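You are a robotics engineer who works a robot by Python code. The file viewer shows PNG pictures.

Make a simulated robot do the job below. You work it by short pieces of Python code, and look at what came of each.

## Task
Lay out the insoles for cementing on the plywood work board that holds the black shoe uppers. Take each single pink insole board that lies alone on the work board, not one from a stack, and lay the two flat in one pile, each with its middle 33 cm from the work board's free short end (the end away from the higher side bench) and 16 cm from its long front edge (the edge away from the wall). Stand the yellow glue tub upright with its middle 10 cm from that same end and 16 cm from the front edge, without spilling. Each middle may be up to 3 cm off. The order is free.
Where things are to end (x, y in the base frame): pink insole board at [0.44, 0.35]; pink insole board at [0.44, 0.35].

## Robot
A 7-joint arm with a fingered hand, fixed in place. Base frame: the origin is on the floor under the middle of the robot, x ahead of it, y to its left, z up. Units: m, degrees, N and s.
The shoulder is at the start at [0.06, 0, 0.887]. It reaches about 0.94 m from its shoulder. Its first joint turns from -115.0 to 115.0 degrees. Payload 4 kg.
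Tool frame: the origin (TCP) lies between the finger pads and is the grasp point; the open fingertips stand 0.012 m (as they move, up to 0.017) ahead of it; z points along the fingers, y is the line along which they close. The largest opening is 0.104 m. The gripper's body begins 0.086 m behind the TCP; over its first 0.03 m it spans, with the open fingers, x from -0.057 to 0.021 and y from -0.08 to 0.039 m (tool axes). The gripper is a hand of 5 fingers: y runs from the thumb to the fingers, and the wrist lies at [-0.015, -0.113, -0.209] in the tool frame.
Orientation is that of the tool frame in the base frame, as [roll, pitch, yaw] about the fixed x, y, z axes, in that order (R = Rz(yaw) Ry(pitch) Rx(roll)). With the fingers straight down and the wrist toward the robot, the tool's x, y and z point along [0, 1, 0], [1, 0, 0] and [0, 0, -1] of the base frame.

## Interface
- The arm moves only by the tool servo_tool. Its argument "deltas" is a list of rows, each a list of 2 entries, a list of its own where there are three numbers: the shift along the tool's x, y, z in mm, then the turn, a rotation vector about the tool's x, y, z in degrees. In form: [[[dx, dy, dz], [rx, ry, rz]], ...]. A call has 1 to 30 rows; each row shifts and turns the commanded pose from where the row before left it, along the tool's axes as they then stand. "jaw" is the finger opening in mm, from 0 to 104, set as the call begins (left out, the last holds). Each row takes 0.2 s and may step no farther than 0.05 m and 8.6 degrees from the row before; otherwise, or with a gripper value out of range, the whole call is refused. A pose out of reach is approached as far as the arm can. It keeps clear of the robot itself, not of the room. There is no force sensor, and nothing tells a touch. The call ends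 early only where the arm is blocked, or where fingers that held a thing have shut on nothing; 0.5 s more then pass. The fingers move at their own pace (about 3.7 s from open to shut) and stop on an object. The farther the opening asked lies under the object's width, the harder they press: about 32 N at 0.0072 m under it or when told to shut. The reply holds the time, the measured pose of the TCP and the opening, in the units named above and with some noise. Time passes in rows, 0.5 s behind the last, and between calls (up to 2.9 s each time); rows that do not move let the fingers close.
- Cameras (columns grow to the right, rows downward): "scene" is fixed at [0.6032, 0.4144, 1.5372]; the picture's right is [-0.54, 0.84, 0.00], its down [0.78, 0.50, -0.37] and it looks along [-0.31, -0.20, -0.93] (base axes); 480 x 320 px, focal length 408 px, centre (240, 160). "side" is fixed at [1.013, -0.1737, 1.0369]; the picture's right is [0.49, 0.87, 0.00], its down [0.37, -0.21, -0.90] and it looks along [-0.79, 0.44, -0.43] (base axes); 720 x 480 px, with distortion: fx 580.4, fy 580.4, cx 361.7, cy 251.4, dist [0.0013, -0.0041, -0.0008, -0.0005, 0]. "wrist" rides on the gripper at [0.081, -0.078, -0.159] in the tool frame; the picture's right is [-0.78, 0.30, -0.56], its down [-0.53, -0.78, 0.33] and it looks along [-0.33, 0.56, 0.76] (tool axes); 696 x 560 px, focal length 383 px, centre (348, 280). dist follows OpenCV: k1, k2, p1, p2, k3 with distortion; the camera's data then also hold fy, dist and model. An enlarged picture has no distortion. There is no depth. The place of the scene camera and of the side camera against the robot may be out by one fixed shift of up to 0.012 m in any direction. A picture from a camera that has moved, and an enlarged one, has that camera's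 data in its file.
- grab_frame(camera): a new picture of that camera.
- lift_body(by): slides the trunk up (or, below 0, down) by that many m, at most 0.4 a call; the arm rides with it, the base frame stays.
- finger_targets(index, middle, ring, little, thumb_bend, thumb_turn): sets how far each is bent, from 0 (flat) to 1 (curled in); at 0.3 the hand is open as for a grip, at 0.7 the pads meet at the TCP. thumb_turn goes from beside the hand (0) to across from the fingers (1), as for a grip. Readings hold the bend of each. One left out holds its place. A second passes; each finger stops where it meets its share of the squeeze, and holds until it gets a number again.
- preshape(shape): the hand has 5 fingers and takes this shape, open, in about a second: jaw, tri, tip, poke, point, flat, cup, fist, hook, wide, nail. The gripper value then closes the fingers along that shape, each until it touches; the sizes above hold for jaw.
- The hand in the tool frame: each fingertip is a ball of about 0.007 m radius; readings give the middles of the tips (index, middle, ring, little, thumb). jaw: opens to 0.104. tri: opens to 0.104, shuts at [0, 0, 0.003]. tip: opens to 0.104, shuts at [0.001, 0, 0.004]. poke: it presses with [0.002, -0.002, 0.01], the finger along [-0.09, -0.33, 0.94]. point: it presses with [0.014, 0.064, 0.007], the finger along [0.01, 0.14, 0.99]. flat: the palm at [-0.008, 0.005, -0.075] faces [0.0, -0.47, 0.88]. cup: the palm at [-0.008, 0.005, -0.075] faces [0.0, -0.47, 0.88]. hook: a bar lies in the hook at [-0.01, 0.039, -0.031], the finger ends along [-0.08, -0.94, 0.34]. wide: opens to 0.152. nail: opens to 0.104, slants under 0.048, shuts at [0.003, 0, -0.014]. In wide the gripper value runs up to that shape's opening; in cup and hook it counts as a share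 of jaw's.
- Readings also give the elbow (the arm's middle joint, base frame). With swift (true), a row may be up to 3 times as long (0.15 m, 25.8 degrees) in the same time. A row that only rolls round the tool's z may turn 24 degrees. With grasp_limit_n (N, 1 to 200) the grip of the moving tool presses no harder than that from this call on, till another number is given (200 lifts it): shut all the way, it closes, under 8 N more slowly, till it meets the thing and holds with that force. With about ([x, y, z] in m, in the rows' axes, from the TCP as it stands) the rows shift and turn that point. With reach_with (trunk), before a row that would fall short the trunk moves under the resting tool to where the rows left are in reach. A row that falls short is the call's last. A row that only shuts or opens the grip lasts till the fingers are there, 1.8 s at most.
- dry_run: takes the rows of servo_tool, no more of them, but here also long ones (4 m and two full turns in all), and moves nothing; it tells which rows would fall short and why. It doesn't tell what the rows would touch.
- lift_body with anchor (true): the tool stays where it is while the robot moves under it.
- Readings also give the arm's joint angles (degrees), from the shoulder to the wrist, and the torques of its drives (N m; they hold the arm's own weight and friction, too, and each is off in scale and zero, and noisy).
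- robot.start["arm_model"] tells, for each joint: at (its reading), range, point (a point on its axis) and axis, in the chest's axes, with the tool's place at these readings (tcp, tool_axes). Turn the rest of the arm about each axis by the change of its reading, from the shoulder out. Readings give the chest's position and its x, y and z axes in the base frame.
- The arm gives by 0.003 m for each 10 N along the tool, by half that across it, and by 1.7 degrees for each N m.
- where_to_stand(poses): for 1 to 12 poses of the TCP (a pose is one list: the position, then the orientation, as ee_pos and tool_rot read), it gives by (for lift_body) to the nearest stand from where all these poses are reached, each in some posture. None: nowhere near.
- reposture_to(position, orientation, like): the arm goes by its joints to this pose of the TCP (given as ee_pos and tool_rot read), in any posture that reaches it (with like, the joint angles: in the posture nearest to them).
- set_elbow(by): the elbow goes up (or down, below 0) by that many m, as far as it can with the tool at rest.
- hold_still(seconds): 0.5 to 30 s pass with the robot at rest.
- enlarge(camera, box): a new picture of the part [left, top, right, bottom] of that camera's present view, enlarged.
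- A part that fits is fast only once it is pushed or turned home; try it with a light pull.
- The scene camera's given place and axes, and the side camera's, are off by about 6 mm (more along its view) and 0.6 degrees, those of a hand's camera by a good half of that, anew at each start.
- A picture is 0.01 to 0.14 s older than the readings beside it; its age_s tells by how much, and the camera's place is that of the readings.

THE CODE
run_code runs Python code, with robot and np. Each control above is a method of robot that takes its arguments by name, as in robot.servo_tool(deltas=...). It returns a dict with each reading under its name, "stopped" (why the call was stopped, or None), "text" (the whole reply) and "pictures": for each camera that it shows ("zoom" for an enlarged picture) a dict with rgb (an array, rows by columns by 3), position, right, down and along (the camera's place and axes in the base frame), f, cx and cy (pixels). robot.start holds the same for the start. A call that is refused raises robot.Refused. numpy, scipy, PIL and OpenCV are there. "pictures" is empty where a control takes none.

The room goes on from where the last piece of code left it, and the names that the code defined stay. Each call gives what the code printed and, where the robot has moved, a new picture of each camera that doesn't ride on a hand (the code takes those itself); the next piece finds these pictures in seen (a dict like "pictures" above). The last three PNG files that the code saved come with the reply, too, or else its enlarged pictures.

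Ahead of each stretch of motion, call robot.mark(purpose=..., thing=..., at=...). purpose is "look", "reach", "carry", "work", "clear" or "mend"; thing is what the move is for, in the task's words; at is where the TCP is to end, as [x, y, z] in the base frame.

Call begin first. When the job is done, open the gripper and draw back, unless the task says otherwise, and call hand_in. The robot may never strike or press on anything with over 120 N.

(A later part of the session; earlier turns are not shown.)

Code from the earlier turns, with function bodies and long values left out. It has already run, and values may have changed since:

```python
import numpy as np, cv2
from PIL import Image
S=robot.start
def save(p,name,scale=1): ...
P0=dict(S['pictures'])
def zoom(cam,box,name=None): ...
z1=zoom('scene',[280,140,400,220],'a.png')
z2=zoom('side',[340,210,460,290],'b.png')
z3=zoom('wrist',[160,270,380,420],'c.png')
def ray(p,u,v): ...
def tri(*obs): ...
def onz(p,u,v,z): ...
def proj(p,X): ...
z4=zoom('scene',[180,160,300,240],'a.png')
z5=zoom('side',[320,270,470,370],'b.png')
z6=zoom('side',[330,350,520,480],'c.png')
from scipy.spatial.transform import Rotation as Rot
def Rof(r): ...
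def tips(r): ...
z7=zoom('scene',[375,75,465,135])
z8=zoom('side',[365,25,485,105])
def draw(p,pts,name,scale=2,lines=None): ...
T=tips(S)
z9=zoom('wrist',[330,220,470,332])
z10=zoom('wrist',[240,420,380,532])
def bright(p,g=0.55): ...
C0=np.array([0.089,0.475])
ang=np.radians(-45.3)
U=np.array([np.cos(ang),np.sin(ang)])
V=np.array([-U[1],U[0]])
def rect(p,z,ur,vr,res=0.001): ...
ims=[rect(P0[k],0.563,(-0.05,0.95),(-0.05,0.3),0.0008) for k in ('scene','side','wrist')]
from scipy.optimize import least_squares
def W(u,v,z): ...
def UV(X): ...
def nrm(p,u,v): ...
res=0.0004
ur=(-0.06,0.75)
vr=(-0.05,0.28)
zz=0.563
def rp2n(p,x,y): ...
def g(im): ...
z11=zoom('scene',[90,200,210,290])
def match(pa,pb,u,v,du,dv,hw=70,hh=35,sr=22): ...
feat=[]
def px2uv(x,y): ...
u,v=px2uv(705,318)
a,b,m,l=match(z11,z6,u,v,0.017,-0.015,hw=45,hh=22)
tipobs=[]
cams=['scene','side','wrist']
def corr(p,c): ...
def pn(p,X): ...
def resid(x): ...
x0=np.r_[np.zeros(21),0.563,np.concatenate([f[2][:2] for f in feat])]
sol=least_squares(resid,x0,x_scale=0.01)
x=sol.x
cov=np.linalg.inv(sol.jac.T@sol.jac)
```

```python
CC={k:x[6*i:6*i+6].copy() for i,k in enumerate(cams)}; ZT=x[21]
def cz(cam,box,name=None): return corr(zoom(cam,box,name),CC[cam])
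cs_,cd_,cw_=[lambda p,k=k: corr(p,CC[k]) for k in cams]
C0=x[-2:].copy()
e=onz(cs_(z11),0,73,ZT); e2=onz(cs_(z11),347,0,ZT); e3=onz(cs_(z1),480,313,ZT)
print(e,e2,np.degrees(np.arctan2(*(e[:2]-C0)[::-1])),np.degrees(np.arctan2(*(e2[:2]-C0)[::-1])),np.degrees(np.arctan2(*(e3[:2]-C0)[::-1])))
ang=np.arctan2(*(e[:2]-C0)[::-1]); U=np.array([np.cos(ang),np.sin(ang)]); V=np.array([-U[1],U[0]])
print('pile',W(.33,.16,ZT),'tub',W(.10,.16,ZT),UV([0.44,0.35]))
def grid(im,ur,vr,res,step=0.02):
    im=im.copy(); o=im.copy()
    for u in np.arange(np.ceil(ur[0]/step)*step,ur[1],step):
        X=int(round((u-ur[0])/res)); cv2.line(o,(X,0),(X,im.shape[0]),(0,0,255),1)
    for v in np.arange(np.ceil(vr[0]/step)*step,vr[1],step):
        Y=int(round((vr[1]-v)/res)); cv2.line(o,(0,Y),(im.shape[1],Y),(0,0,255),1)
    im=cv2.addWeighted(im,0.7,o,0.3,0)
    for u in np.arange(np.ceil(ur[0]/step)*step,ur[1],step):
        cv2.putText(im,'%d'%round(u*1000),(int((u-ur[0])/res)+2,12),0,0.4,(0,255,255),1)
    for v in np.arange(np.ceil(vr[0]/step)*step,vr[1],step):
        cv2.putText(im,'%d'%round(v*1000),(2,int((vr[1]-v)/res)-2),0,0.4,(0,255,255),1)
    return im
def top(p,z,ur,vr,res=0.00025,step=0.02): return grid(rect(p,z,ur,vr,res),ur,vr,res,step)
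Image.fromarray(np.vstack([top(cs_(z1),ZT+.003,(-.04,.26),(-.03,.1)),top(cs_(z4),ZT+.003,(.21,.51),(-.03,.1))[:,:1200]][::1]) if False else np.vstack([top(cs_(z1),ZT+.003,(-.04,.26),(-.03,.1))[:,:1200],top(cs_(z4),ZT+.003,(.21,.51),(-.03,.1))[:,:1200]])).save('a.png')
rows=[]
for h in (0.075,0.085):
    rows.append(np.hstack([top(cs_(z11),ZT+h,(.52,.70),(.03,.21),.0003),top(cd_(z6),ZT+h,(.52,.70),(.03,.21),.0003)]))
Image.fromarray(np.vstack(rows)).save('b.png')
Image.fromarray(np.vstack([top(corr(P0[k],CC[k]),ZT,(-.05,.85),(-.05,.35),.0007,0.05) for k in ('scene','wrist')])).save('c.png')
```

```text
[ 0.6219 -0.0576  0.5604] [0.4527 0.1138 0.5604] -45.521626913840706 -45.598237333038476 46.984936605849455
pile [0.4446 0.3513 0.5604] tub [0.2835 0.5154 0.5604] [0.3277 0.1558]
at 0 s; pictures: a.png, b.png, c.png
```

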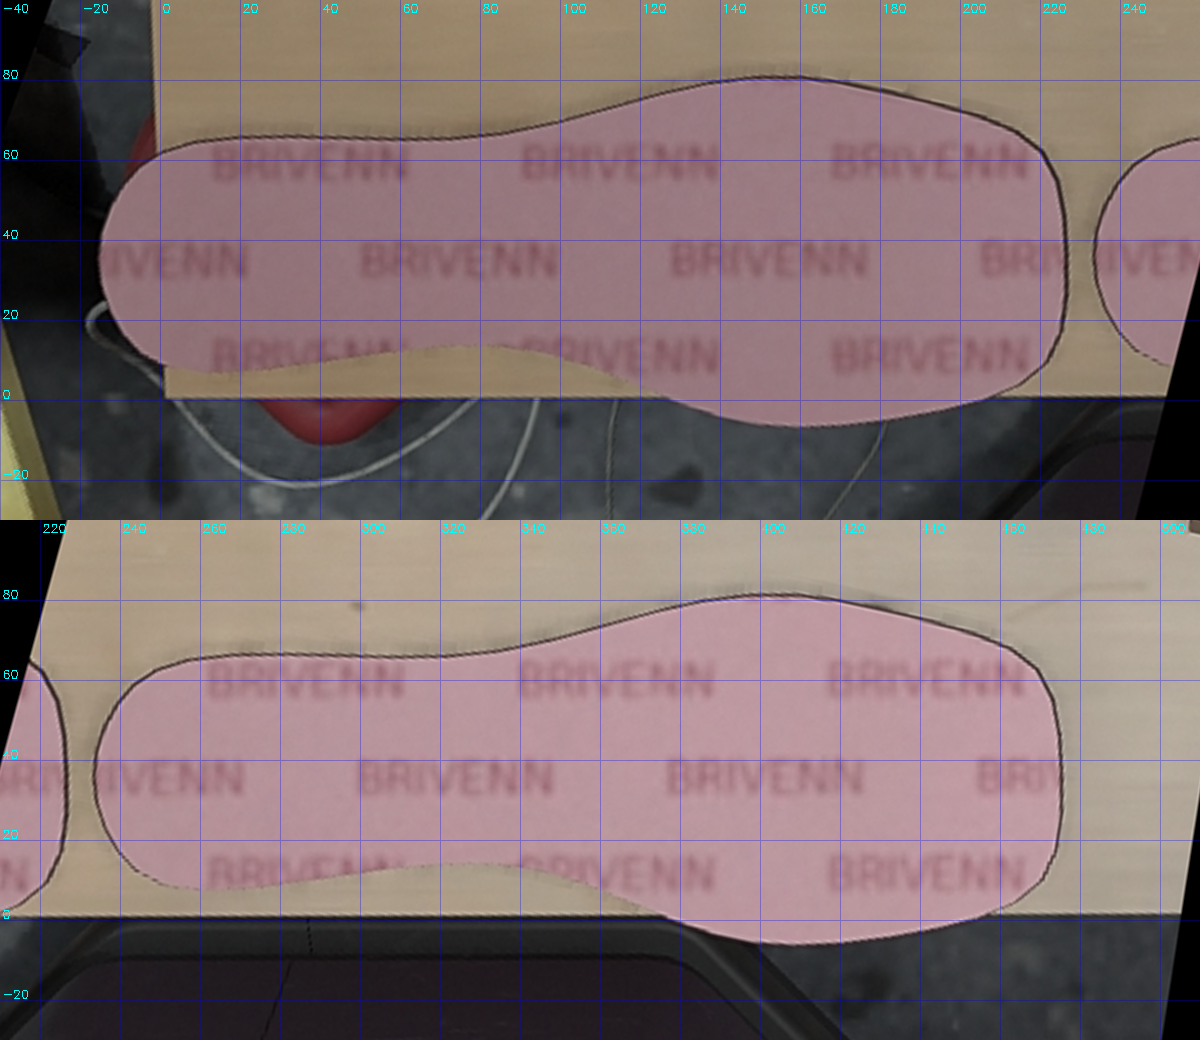

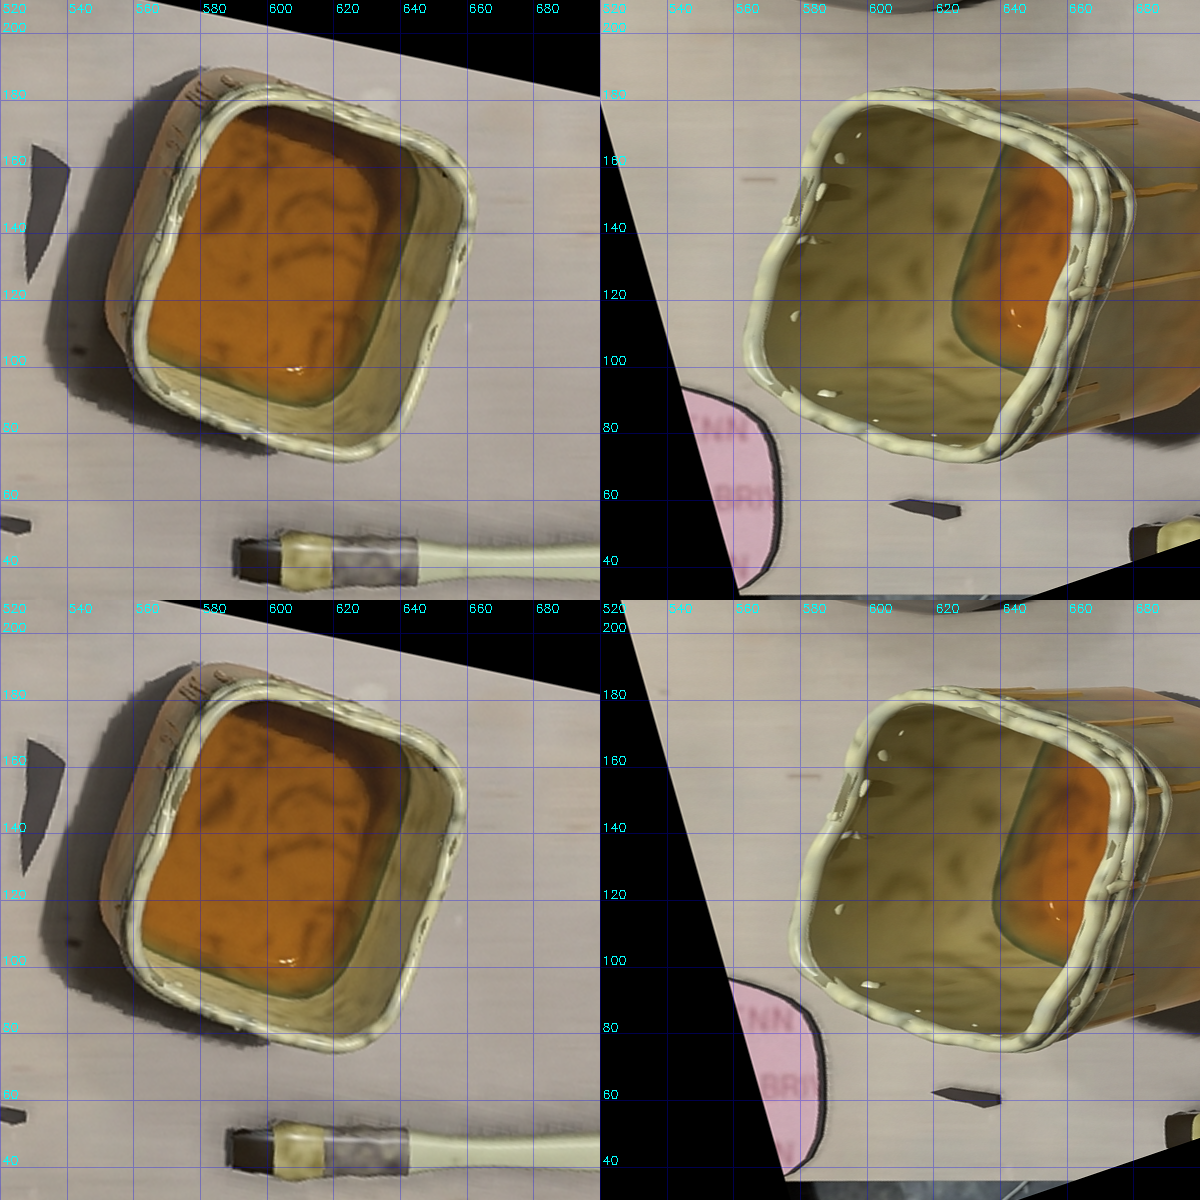

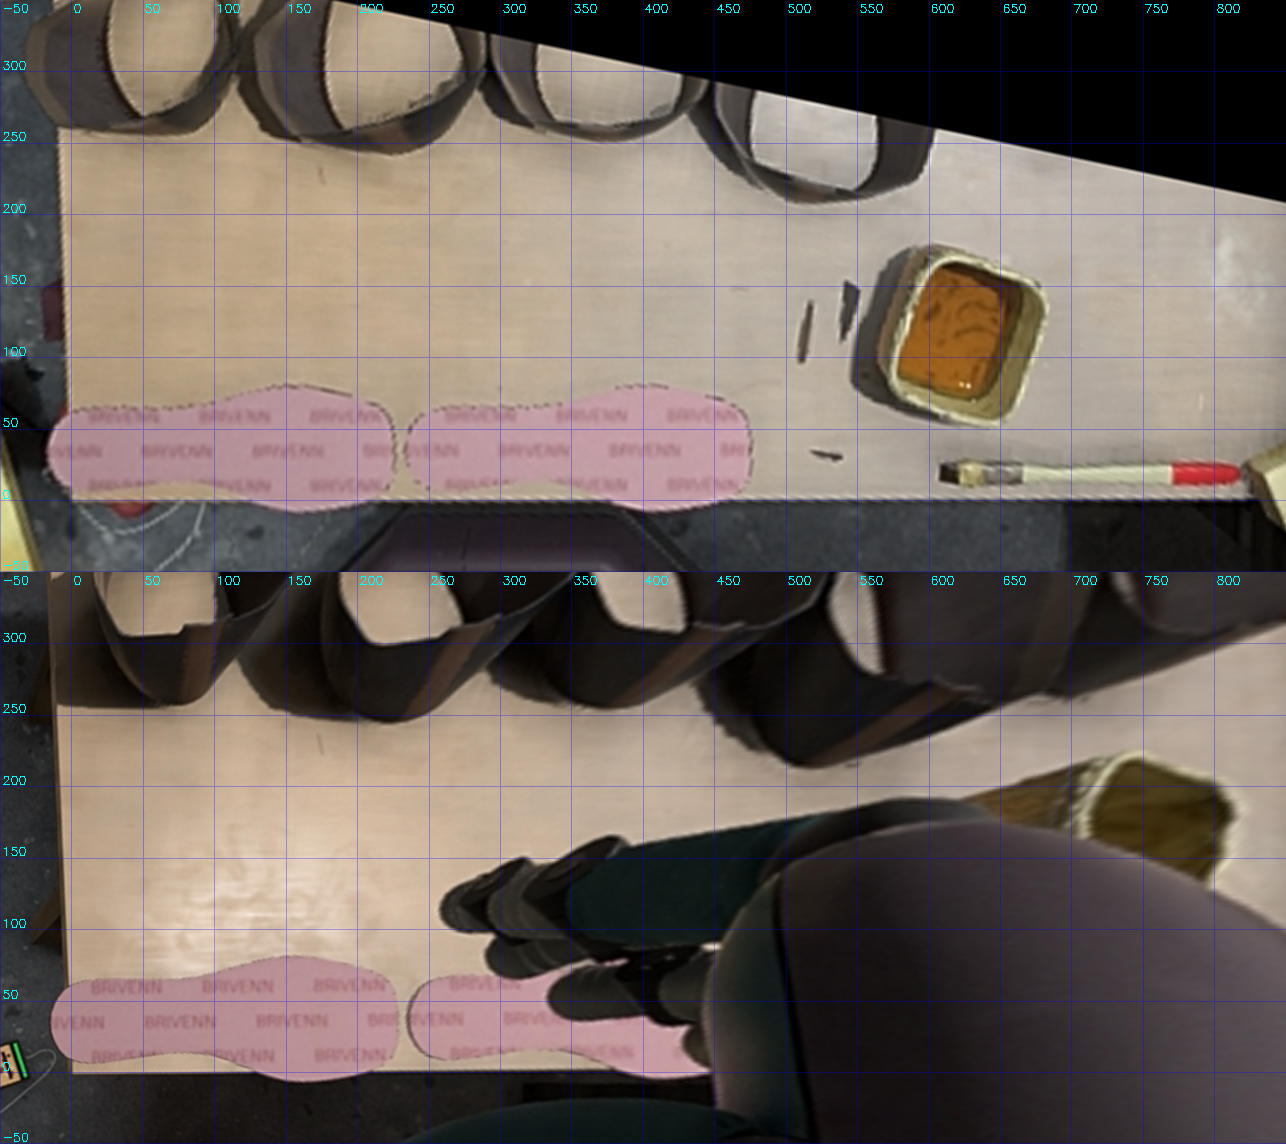

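```python
from scipy.spatial.transform import Slerp
from scipy.interpolate import PchipInterpolator
U3=np.r_[U,0];V3=np.r_[V,0];Z3=np.array([0,0,1.])
def H(u,v,h): return W(u,v,ZT+h)
def UVH(X): X=np.asarray(X); return np.concatenate([UV(X),X[...,2:3]-ZT],-1)
def Rd(yaw=0,tx=0,ty=0):
    R=np.array([-U3,V3,-Z3]).T
    return Rot.from_rotvec(Z3*np.radians(yaw)).as_matrix()@R@Rot.from_euler('xy',[tx,ty],degrees=True).as_matrix()
last=S
cmd=[np.array(S['ee_pos']),Rof(S)]
def plan(wps,v=0.18,w=32,n=None,start=None):
    p0,R0=start or cmd
    ps=[p0]+[np.array(a) for a,b in wps]; Rs=[R0]
    for a,b in wps: Rs.append(Rs[-1] if b is None else b)
    d=[max(np.linalg.norm(ps[i+1]-ps[i])/v,np.degrees(Rot.from_matrix(Rs[i].T@Rs[i+1]).magnitude())/w,1e-3) for i in range(len(wps))]
    s=np.r_[0,np.cumsum(d)]
    n=n or max(2,int(np.ceil(s[-1]/0.2))+2)
    k=np.arange(n); wgt=np.minimum(1,np.minimum(k+1,n-k)/3.0)
    t=np.minimum(np.cumsum(wgt)/wgt.sum()*s[-1],s[-1])
    P=PchipInterpolator(s,np.array(ps))(t); Q=Slerp(s,Rot.from_matrix(Rs))(t).as_matrix()
    rows=[];p,R=p0,R0
    for a,b in zip(P,Q):
        rows.append([list(map(float,R.T@(a-p)*1000)),list(map(float,Rot.from_matrix(R.T@b).as_rotvec(degrees=True)))]);p,R=a,b
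    return rows,[p,R]
def show(r):
    print('t',r['t'],'stopped',r['stopped'],'tcp uvh',np.round(UVH(r['ee_pos'])*1000,1),'cmd',np.round(UVH(cmd[0])*1000,1),'rot err',np.round(Rot.from_matrix(cmd[1].T@Rof(r)).as_rotvec(degrees=True),2),'open',r['opening'],r['shape'],r['bend'])
    print(' q',r['joint angles'],'tau',r['joint torques'],'chest',r['chest position'])
    print(' tips tool',r['fingertips']); print(' tips uvh',np.round(UVH(tips(r))*1000,1).tolist())
def go(wps,v=0.18,w=32,n=None,**kw):
    global last,cmd
    rows,end=plan(wps,v,w,n)
    last=robot.servo_tool(deltas=rows,**kw); cmd=end; show(last); return last
def dry(wps):
    p,R=cmd;rows=[]
    for a,b in wps:
        rows.append([list(map(float,R.T@(a-p)*1000)),list(map(float,Rot.from_matrix(R.T@b).as_rotvec(degrees=True)))]);p,R=a,b
    print(robot.dry_run(deltas=rows)['text'])
R0=Rd()
dry([(H(.32,.04,.06),R0),(H(.32,.04,0),R0),(H(.30,.16,0.02),R0),(H(.07,.04,0.03),R0),(H(.07,.04,0.0),R0),(H(-.04,.04,0.0),R0),(H(.30,.16,0.02),R0)])
for yaw in (-19,71,-109):
    dry([(H(.30,.16,.06),R0),(H(.611,.128,0.12),Rd(yaw)),(H(.611,.128,0.04),Rd(yaw)),(H(.1,.16,0.08),Rd(yaw)),(H(.1,.16,0.04),Rd(yaw))])
zt_=cz('side',[345,335,405,375],'a.png')
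# outline and centroid of insole B
im=rect(cs_(z4),ZT+.0025,(.228,.49),(-.02,.1),0.00025).astype(int)
m=((im[...,0]-im[...,1]>18)&(im[...,2]-im[...,1]>3)).astype(np.uint8)
m=cv2.morphologyEx(m,cv2.MORPH_CLOSE,np.ones((5,5)))
ys,xs=np.nonzero(m);print('centroid',.228+xs.mean()*.00025,.1-ys.mean()*.00025,'area',len(xs)*.00025**2)
for u in np.arange(.25,.43,.01):
    c=np.nonzero(m[:,int((u-.228)/.00025)])[0];print(round(u,3),round(100-c.max()*.25,1),round(100-c.min()*.25,1),(c.max()-c.min())*.25)
```

```text
every row is in reach
fingertips at the last pose, as now bent (base frame): [[0.46, 0.416, 0.579], [0.472, 0.404, 0.578], [0.484, 0.392, 0.582], [0.493, 0.38, 0.6], [0.38, 0.33, 0.579]]
every row is in reach
fingertips at the last pose, as now bent (base frame): [[0.333, 0.544, 0.599], [0.341, 0.529, 0.598], [0.348, 0.514, 0.602], [0.353, 0.5, 0.621], [0.229, 0.489, 0.6]]
every row is in reach
fingertips at the last pose, as now bent (base frame): [[0.252, 0.564, 0.599], [0.267, 0.572, 0.598], [0.283, 0.579, 0.602], [0.297, 0.584, 0.621], [0.308, 0.461, 0.6]]
every row is in reach
fingertips at the last pose, as now bent (base frame): [[0.313, 0.464, 0.599], [0.298, 0.456, 0.598], [0.283, 0.449, 0.602], [0.268, 0.444, 0.621], [0.257, 0.567, 0.6]]
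centroid 0.3650313215179094 0.03777566558993192 area 0.0152660625
0.25 10.5 61.8 51.25
0.26 8.2 64.5 56.25
0.27 8.8 65.2 56.5
0.28 9.5 65.5 56.0
0.29 11.0 65.5 54.5
0.3 12.2 65.2 53.0
0.31 13.8 64.8 51.0
0.32 14.8 65.0 50.25
0.33 15.0 66.0 51.0
0.34 13.8 67.5 53.75
0.35 11.5 69.8 58.25
0.36 8.5 72.8 64.25
0.37 4.8 75.2 70.5
0.38 -0.8 77.8 78.5
0.39 -4.0 79.5 83.5
0.4 -5.5 80.8 86.25
0.41 -6.2 80.2 86.5
0.42 -5.8 79.0 84.75
at 0 s; pictures: scene, side, a.png
```

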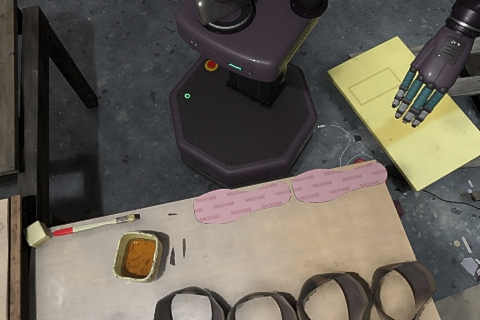

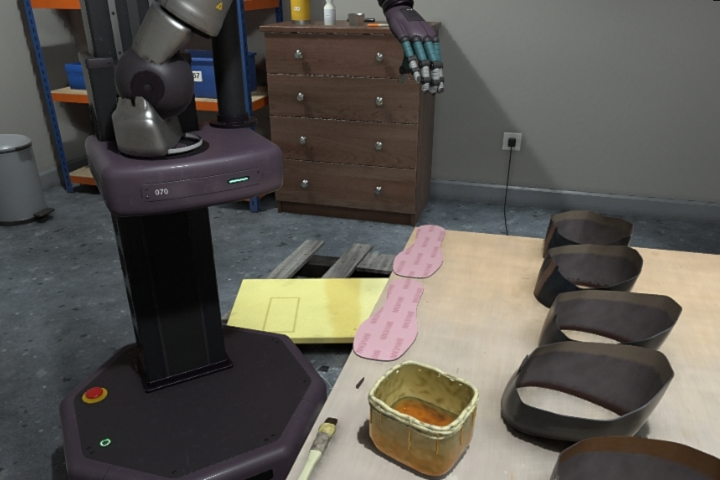

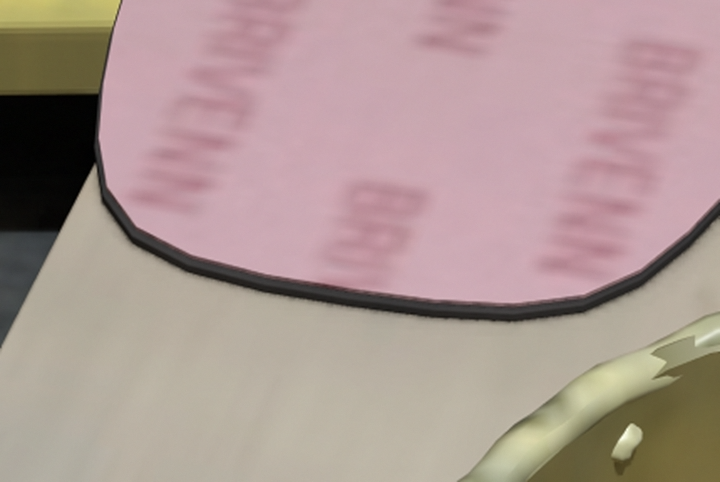

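```python
def L(X): return [float(a) for a in X]
robot.mark(purpose='reach',thing='pink insole board',at=L(H(.324,.040,0.0)))
last=robot.preshape(shape='nail'); show(last)
go([(H(.28,.035,.085),R0),(H(.324,.040,.025),R0)],v=0.22,jaw=52)
def around(cam,X,wd,name=None):
    p=corr(robot.grab_frame(camera=cam)['pictures'][cam],CC[cam]); u,v=proj(p,X)
    Hh,Ww=np.asarray(p['rgb']).shape[:2]; hh=wd*Hh/Ww
    l=int(np.clip(u-wd/2,0,Ww-wd));t=int(np.clip(v-hh/2,0,Hh-hh))
    return cz(cam,[l,t,l+wd,int(round(t+hh))],name)
T=tips(last);mid=(T[0]+T[4])/2
a=around('side',mid,120);b=around('wrist',mid,280);c=around('scene',mid,81)
draw(bright(a,.7),T,'a.png',2);draw(bright(b,.7),T,'b.png',1.6);draw(c,T,'c.png',2)
```

```text
t 0.9 stopped None tcp uvh [-11.7  -6.7 288.4] cmd [-12.3  -6.8 288.4] rot err [ 0.  -0.   0.1] open 0.1033 nail [0.31, 0.9, 0.92, 0.92, 0.3, 0.97]
 q [-66.3, 33.6, 49.7, 88.8, 122.0, -90.8, -54.3] tau [0.16, -14.17, 3.0, -5.68, -0.7, -0.47, 0.12] chest [-0.0003, 0.0027, 0.8867]
 tips tool [[0.0008, 0.0575, 0.0038], [-0.0095, -0.005, -0.0416], [-0.0251, -0.0078, -0.0511], [-0.0366, -0.0088, -0.055], [0.0008, -0.0582, 0.0011]]
 tips uvh [[27.9, 34.9, 284.6], [-8.5, -16.9, 330.0], [0.7, -29.8, 339.5], [8.2, -38.6, 343.5], [-53.0, -47.8, 287.3]]
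t 4.5 stopped None tcp uvh [324.9  40.2  24. ] cmd [324.  40.  25.] rot err [-0.1   0.   -0.02] open 0.0521 nail [0.57, 0.93, 0.95, 0.96, 0.38, 1.0]
 q [-5.2, 51.7, 35.6, 129.0, 23.6, -33.7, -48.3] tau [-0.25, -14.73, 3.23, -0.65, -0.14, -0.72, 0.2] chest [0.001, 0.0017, 0.8859]
 tips tool [[0.0, 0.0325, -0.011], [-0.0091, -0.004, -0.0474], [-0.0248, -0.008, -0.0548], [-0.0373, -0.0086, -0.0619], [-0.001, -0.0338, -0.0117]]
 tips uvh [[324.9, 72.7, 35.1], [334.0, 36.2, 71.4], [349.7, 32.1, 78.8], [362.2, 31.5, 85.9], [325.9, 6.4, 35.6]]
at 4 s; pictures: scene, side, a.png, b.png, c.png
```

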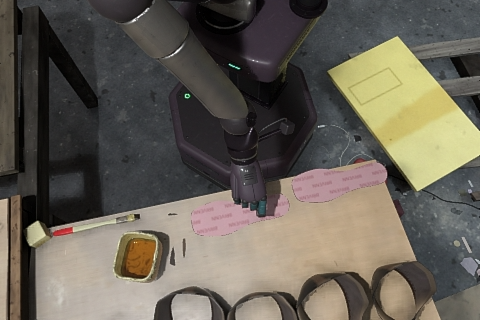

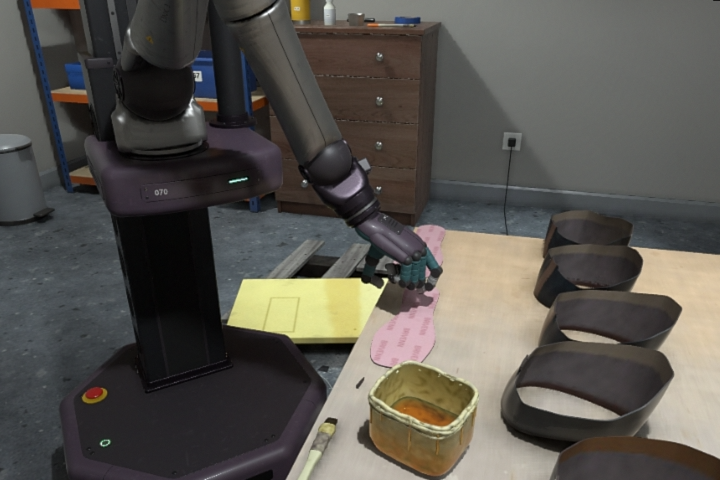

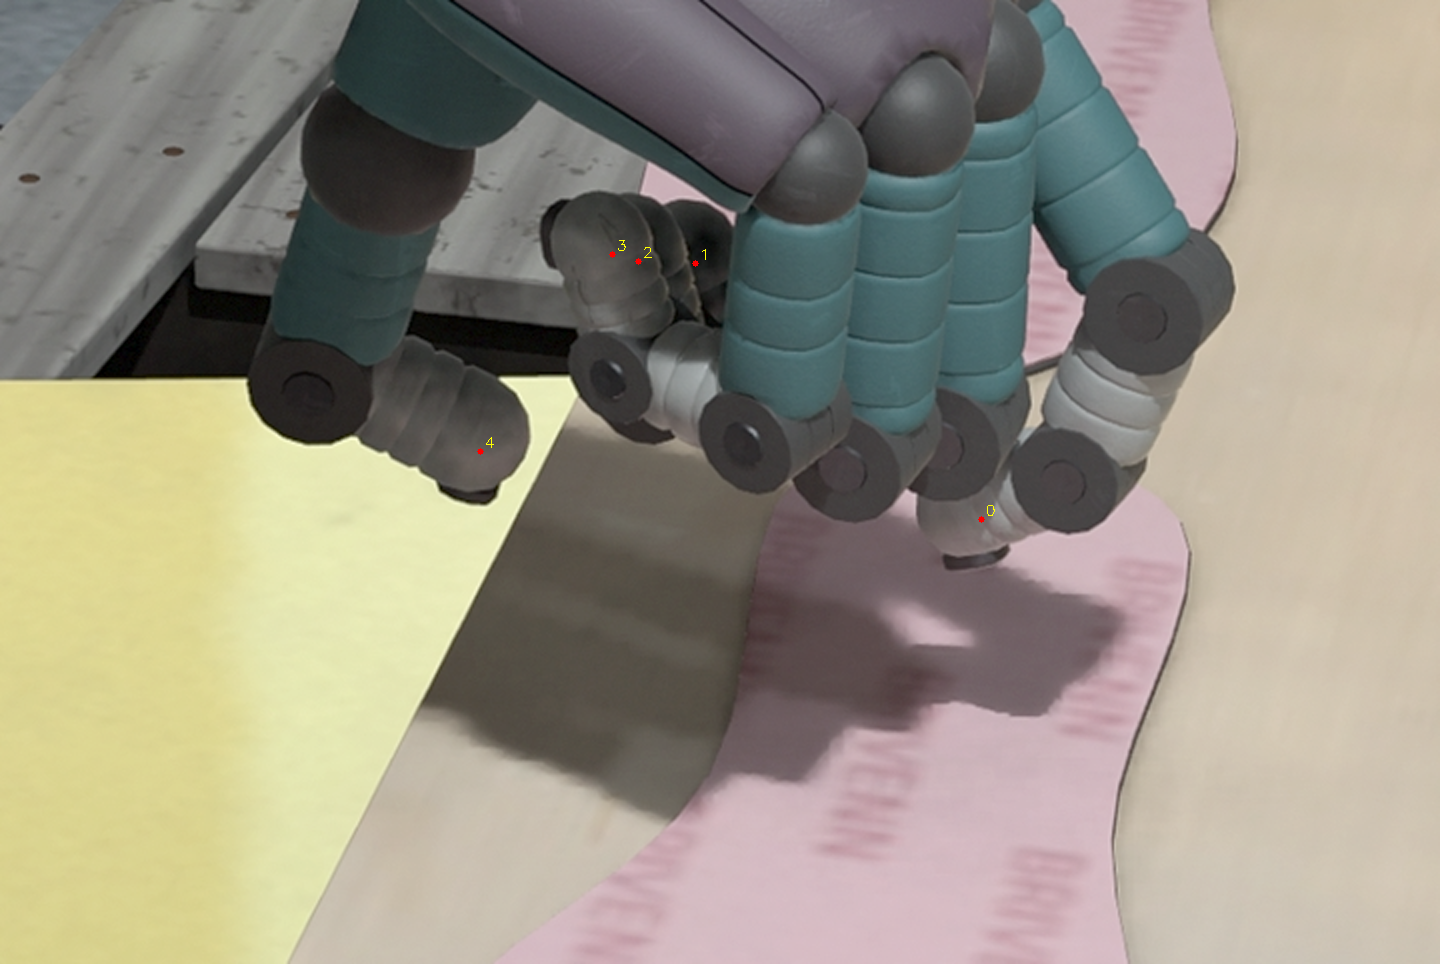

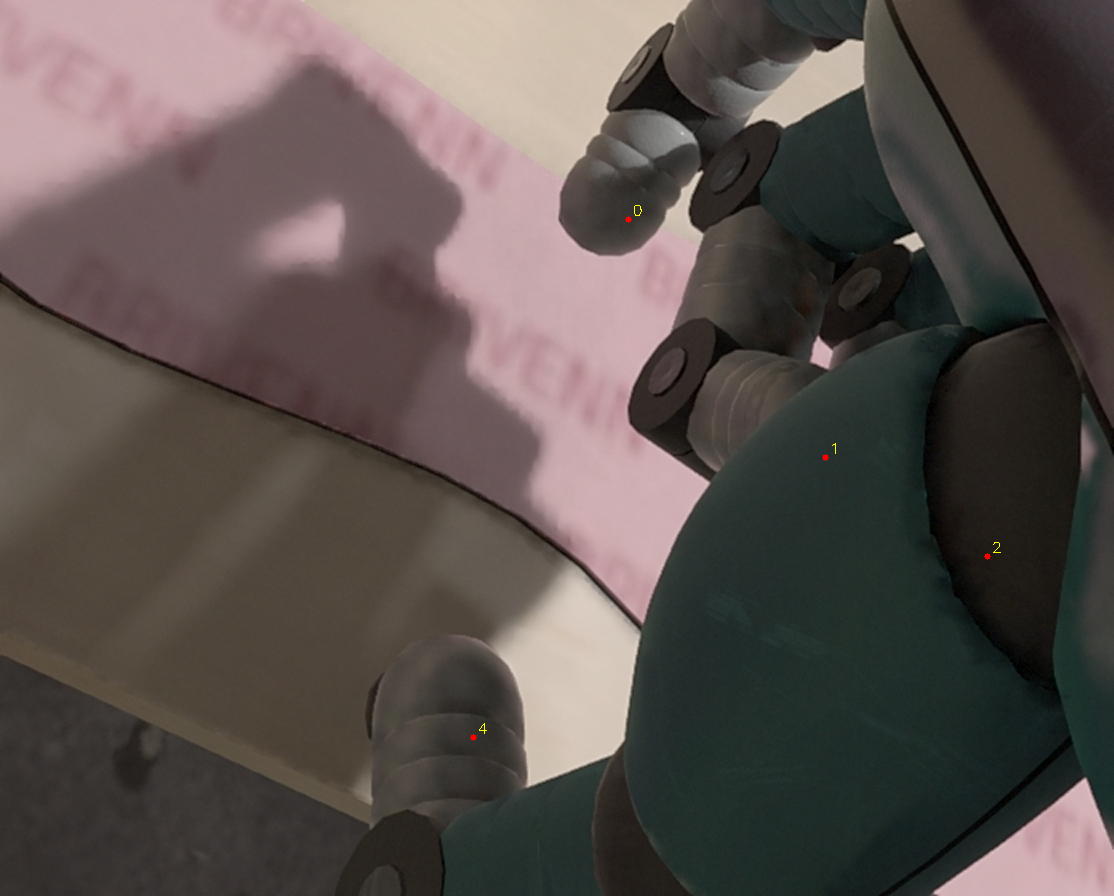

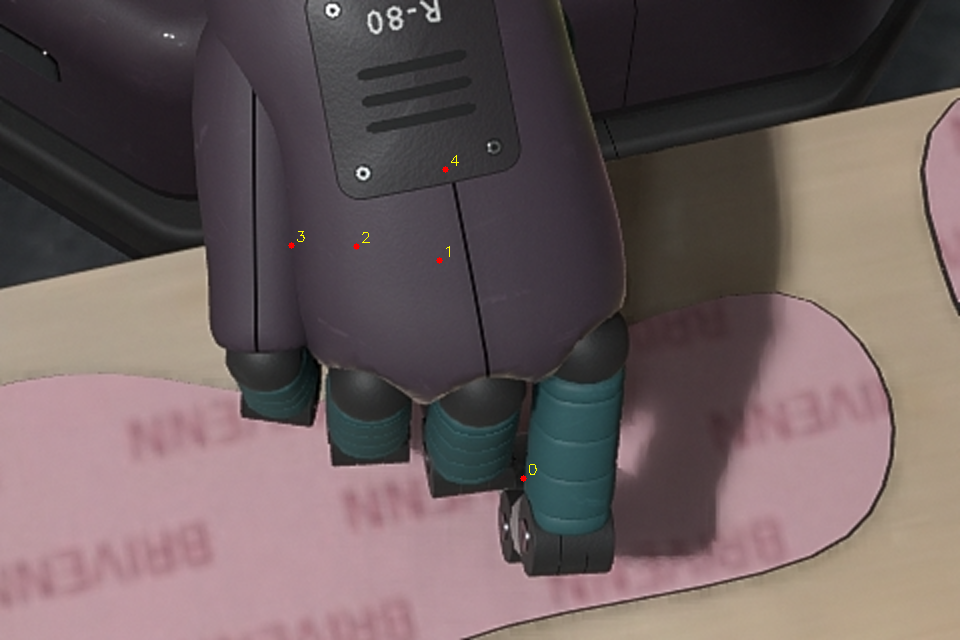

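```python
def outline(p,ur,vr,h=.0025,res=.00025):
    im=rect(p,ZT+h,ur,vr,res).astype(int)
    m=((im[...,0]-im[...,1]>10)&(im[...,2]-im[...,1]>2)).astype(np.uint8)
    return cv2.morphologyEx(m,cv2.MORPH_CLOSE,np.ones((5,5)))
sB=cz('scene',[180,170,300,250]); dB=cz('side',[330,270,480,370])
wB=corr(robot.grab_frame(camera='wrist')['pictures']['wrist'],CC['wrist'])
Image.fromarray(np.vstack([top(p,ZT+.0025,(.2,.52),(-.01,.13),.0003) for p in (sB,dB,wB)])).save('a.png')
Image.fromarray(np.vstack([top(corr(p,CC['scene']),ZT,(-.05,.85),(-.05,.35),.0007,0.05) for p in (P0['scene'],seen['scene'])])).save('b.png')
save(wB,'c.png',1.5)
```

```text
at 4 s; pictures: a.png, b.png, c.png
```

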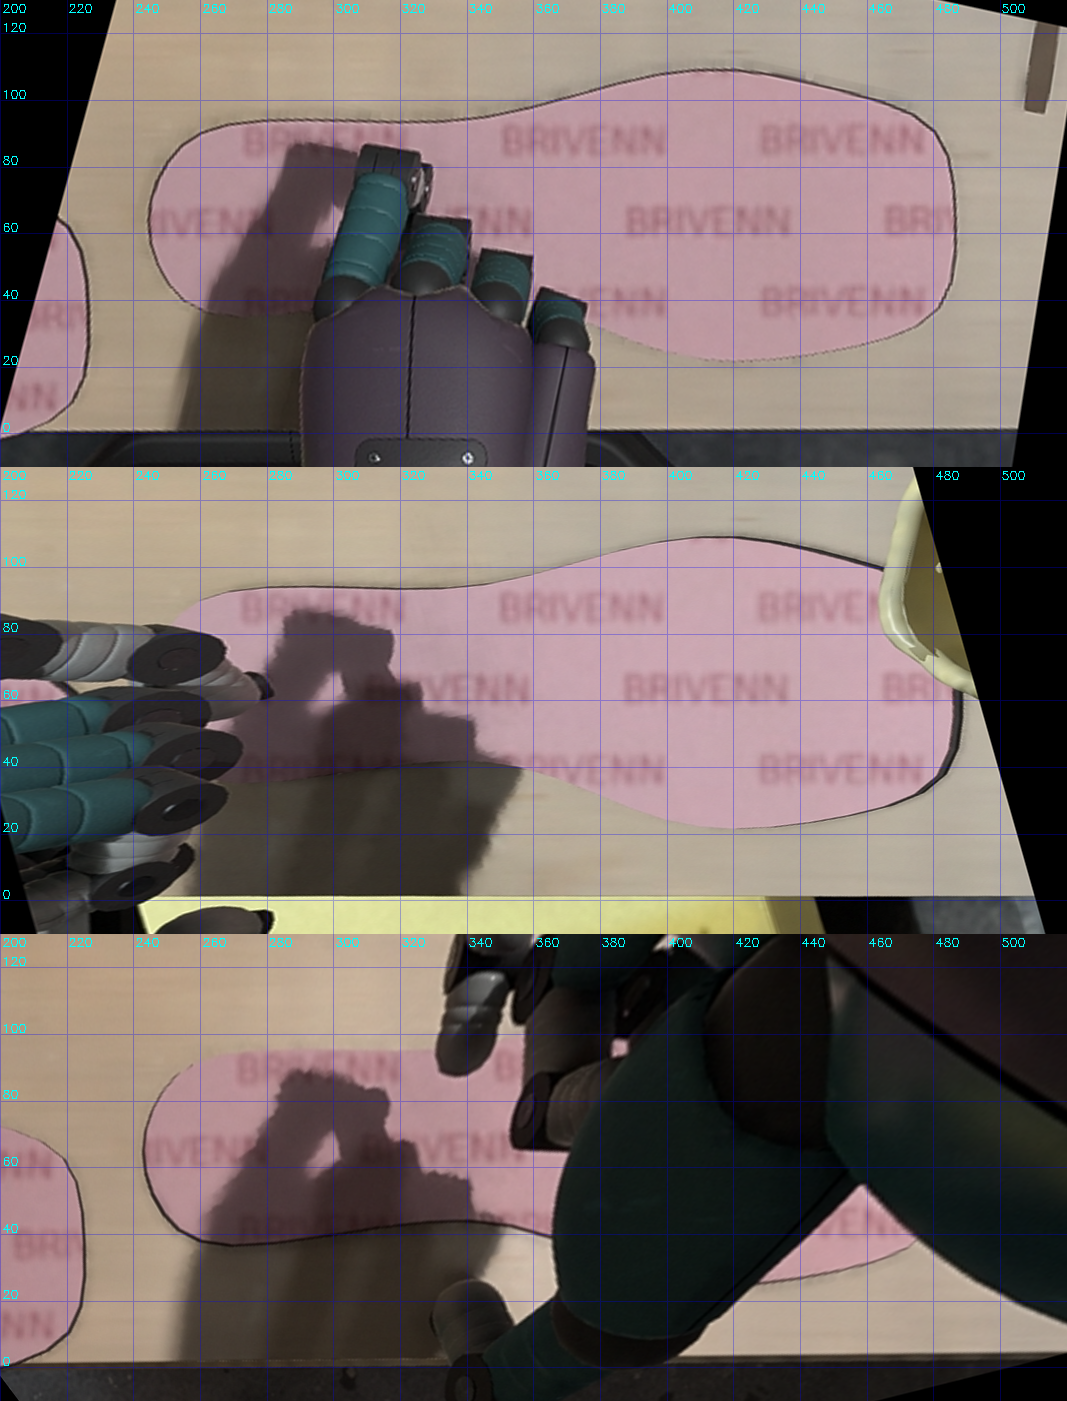

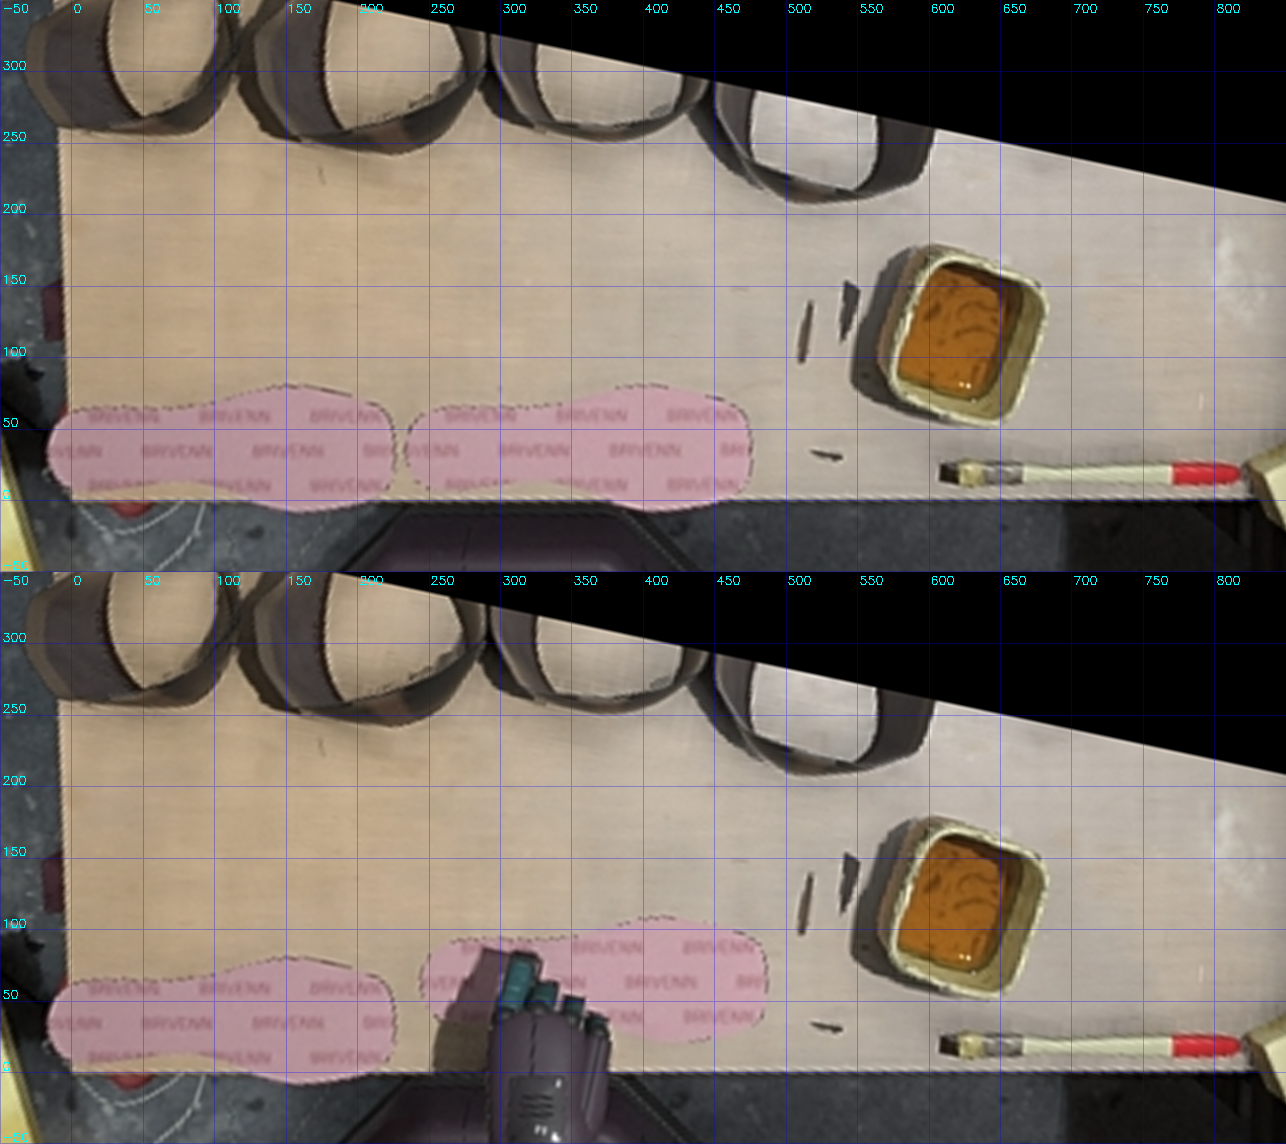

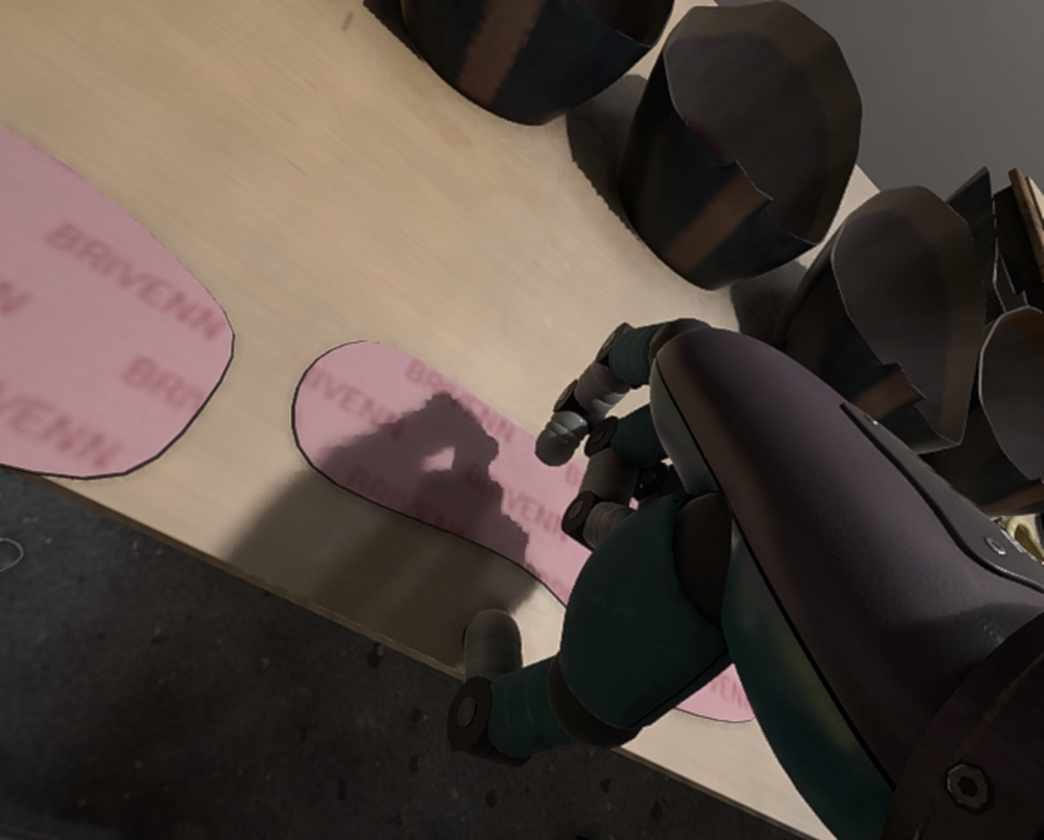

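```python
robot.mark(purpose='reach',thing='pink insole board',at=L(H(.338,.0703,-0.002)))
go([(H(.337,.069,.014),R0),(H(.3375,.0703,0.0),R0)],v=0.05,jaw=58)
def look3(wd=90):
    T=tips(last);mid=(T[0]+T[4])/2
    a=around('side',mid,wd);b=around('wrist',mid,280);c=around('scene',mid,120)
    draw(bright(a,.7),T,'a.png',2);draw(bright(b,.7),T,'b.png',1.6);draw(c,T,'c.png',2)
    return a,b,c
a,b,c=look3()
```

```text
t 6.2 stopped None tcp uvh [337.8  68.1   1.9] cmd [337.5  70.3   0. ] rot err [-0.1   0.   -0.02] open 0.0584 nail [0.52, 0.93, 0.95, 0.96, 0.38, 1.0]
 q [-6.3, 56.2, 33.2, 122.3, 22.1, -31.2, -49.5] tau [0.38, -13.85, 2.22, -0.85, -0.17, -0.71, 0.12] chest [0.001, 0.0017, 0.886]
 tips tool [[0.0007, 0.036, -0.0057], [-0.0091, -0.004, -0.0474], [-0.0248, -0.008, -0.0548], [-0.0373, -0.0086, -0.0619], [0.001, -0.0371, -0.0074]]
 tips uvh [[337.1, 104.1, 7.7], [346.9, 64.0, 49.3], [362.6, 60.0, 56.7], [375.1, 59.4, 63.8], [336.8, 31.0, 9.2]]
at 6 s; pictures: scene, side, a.png, b.png, c.png
```

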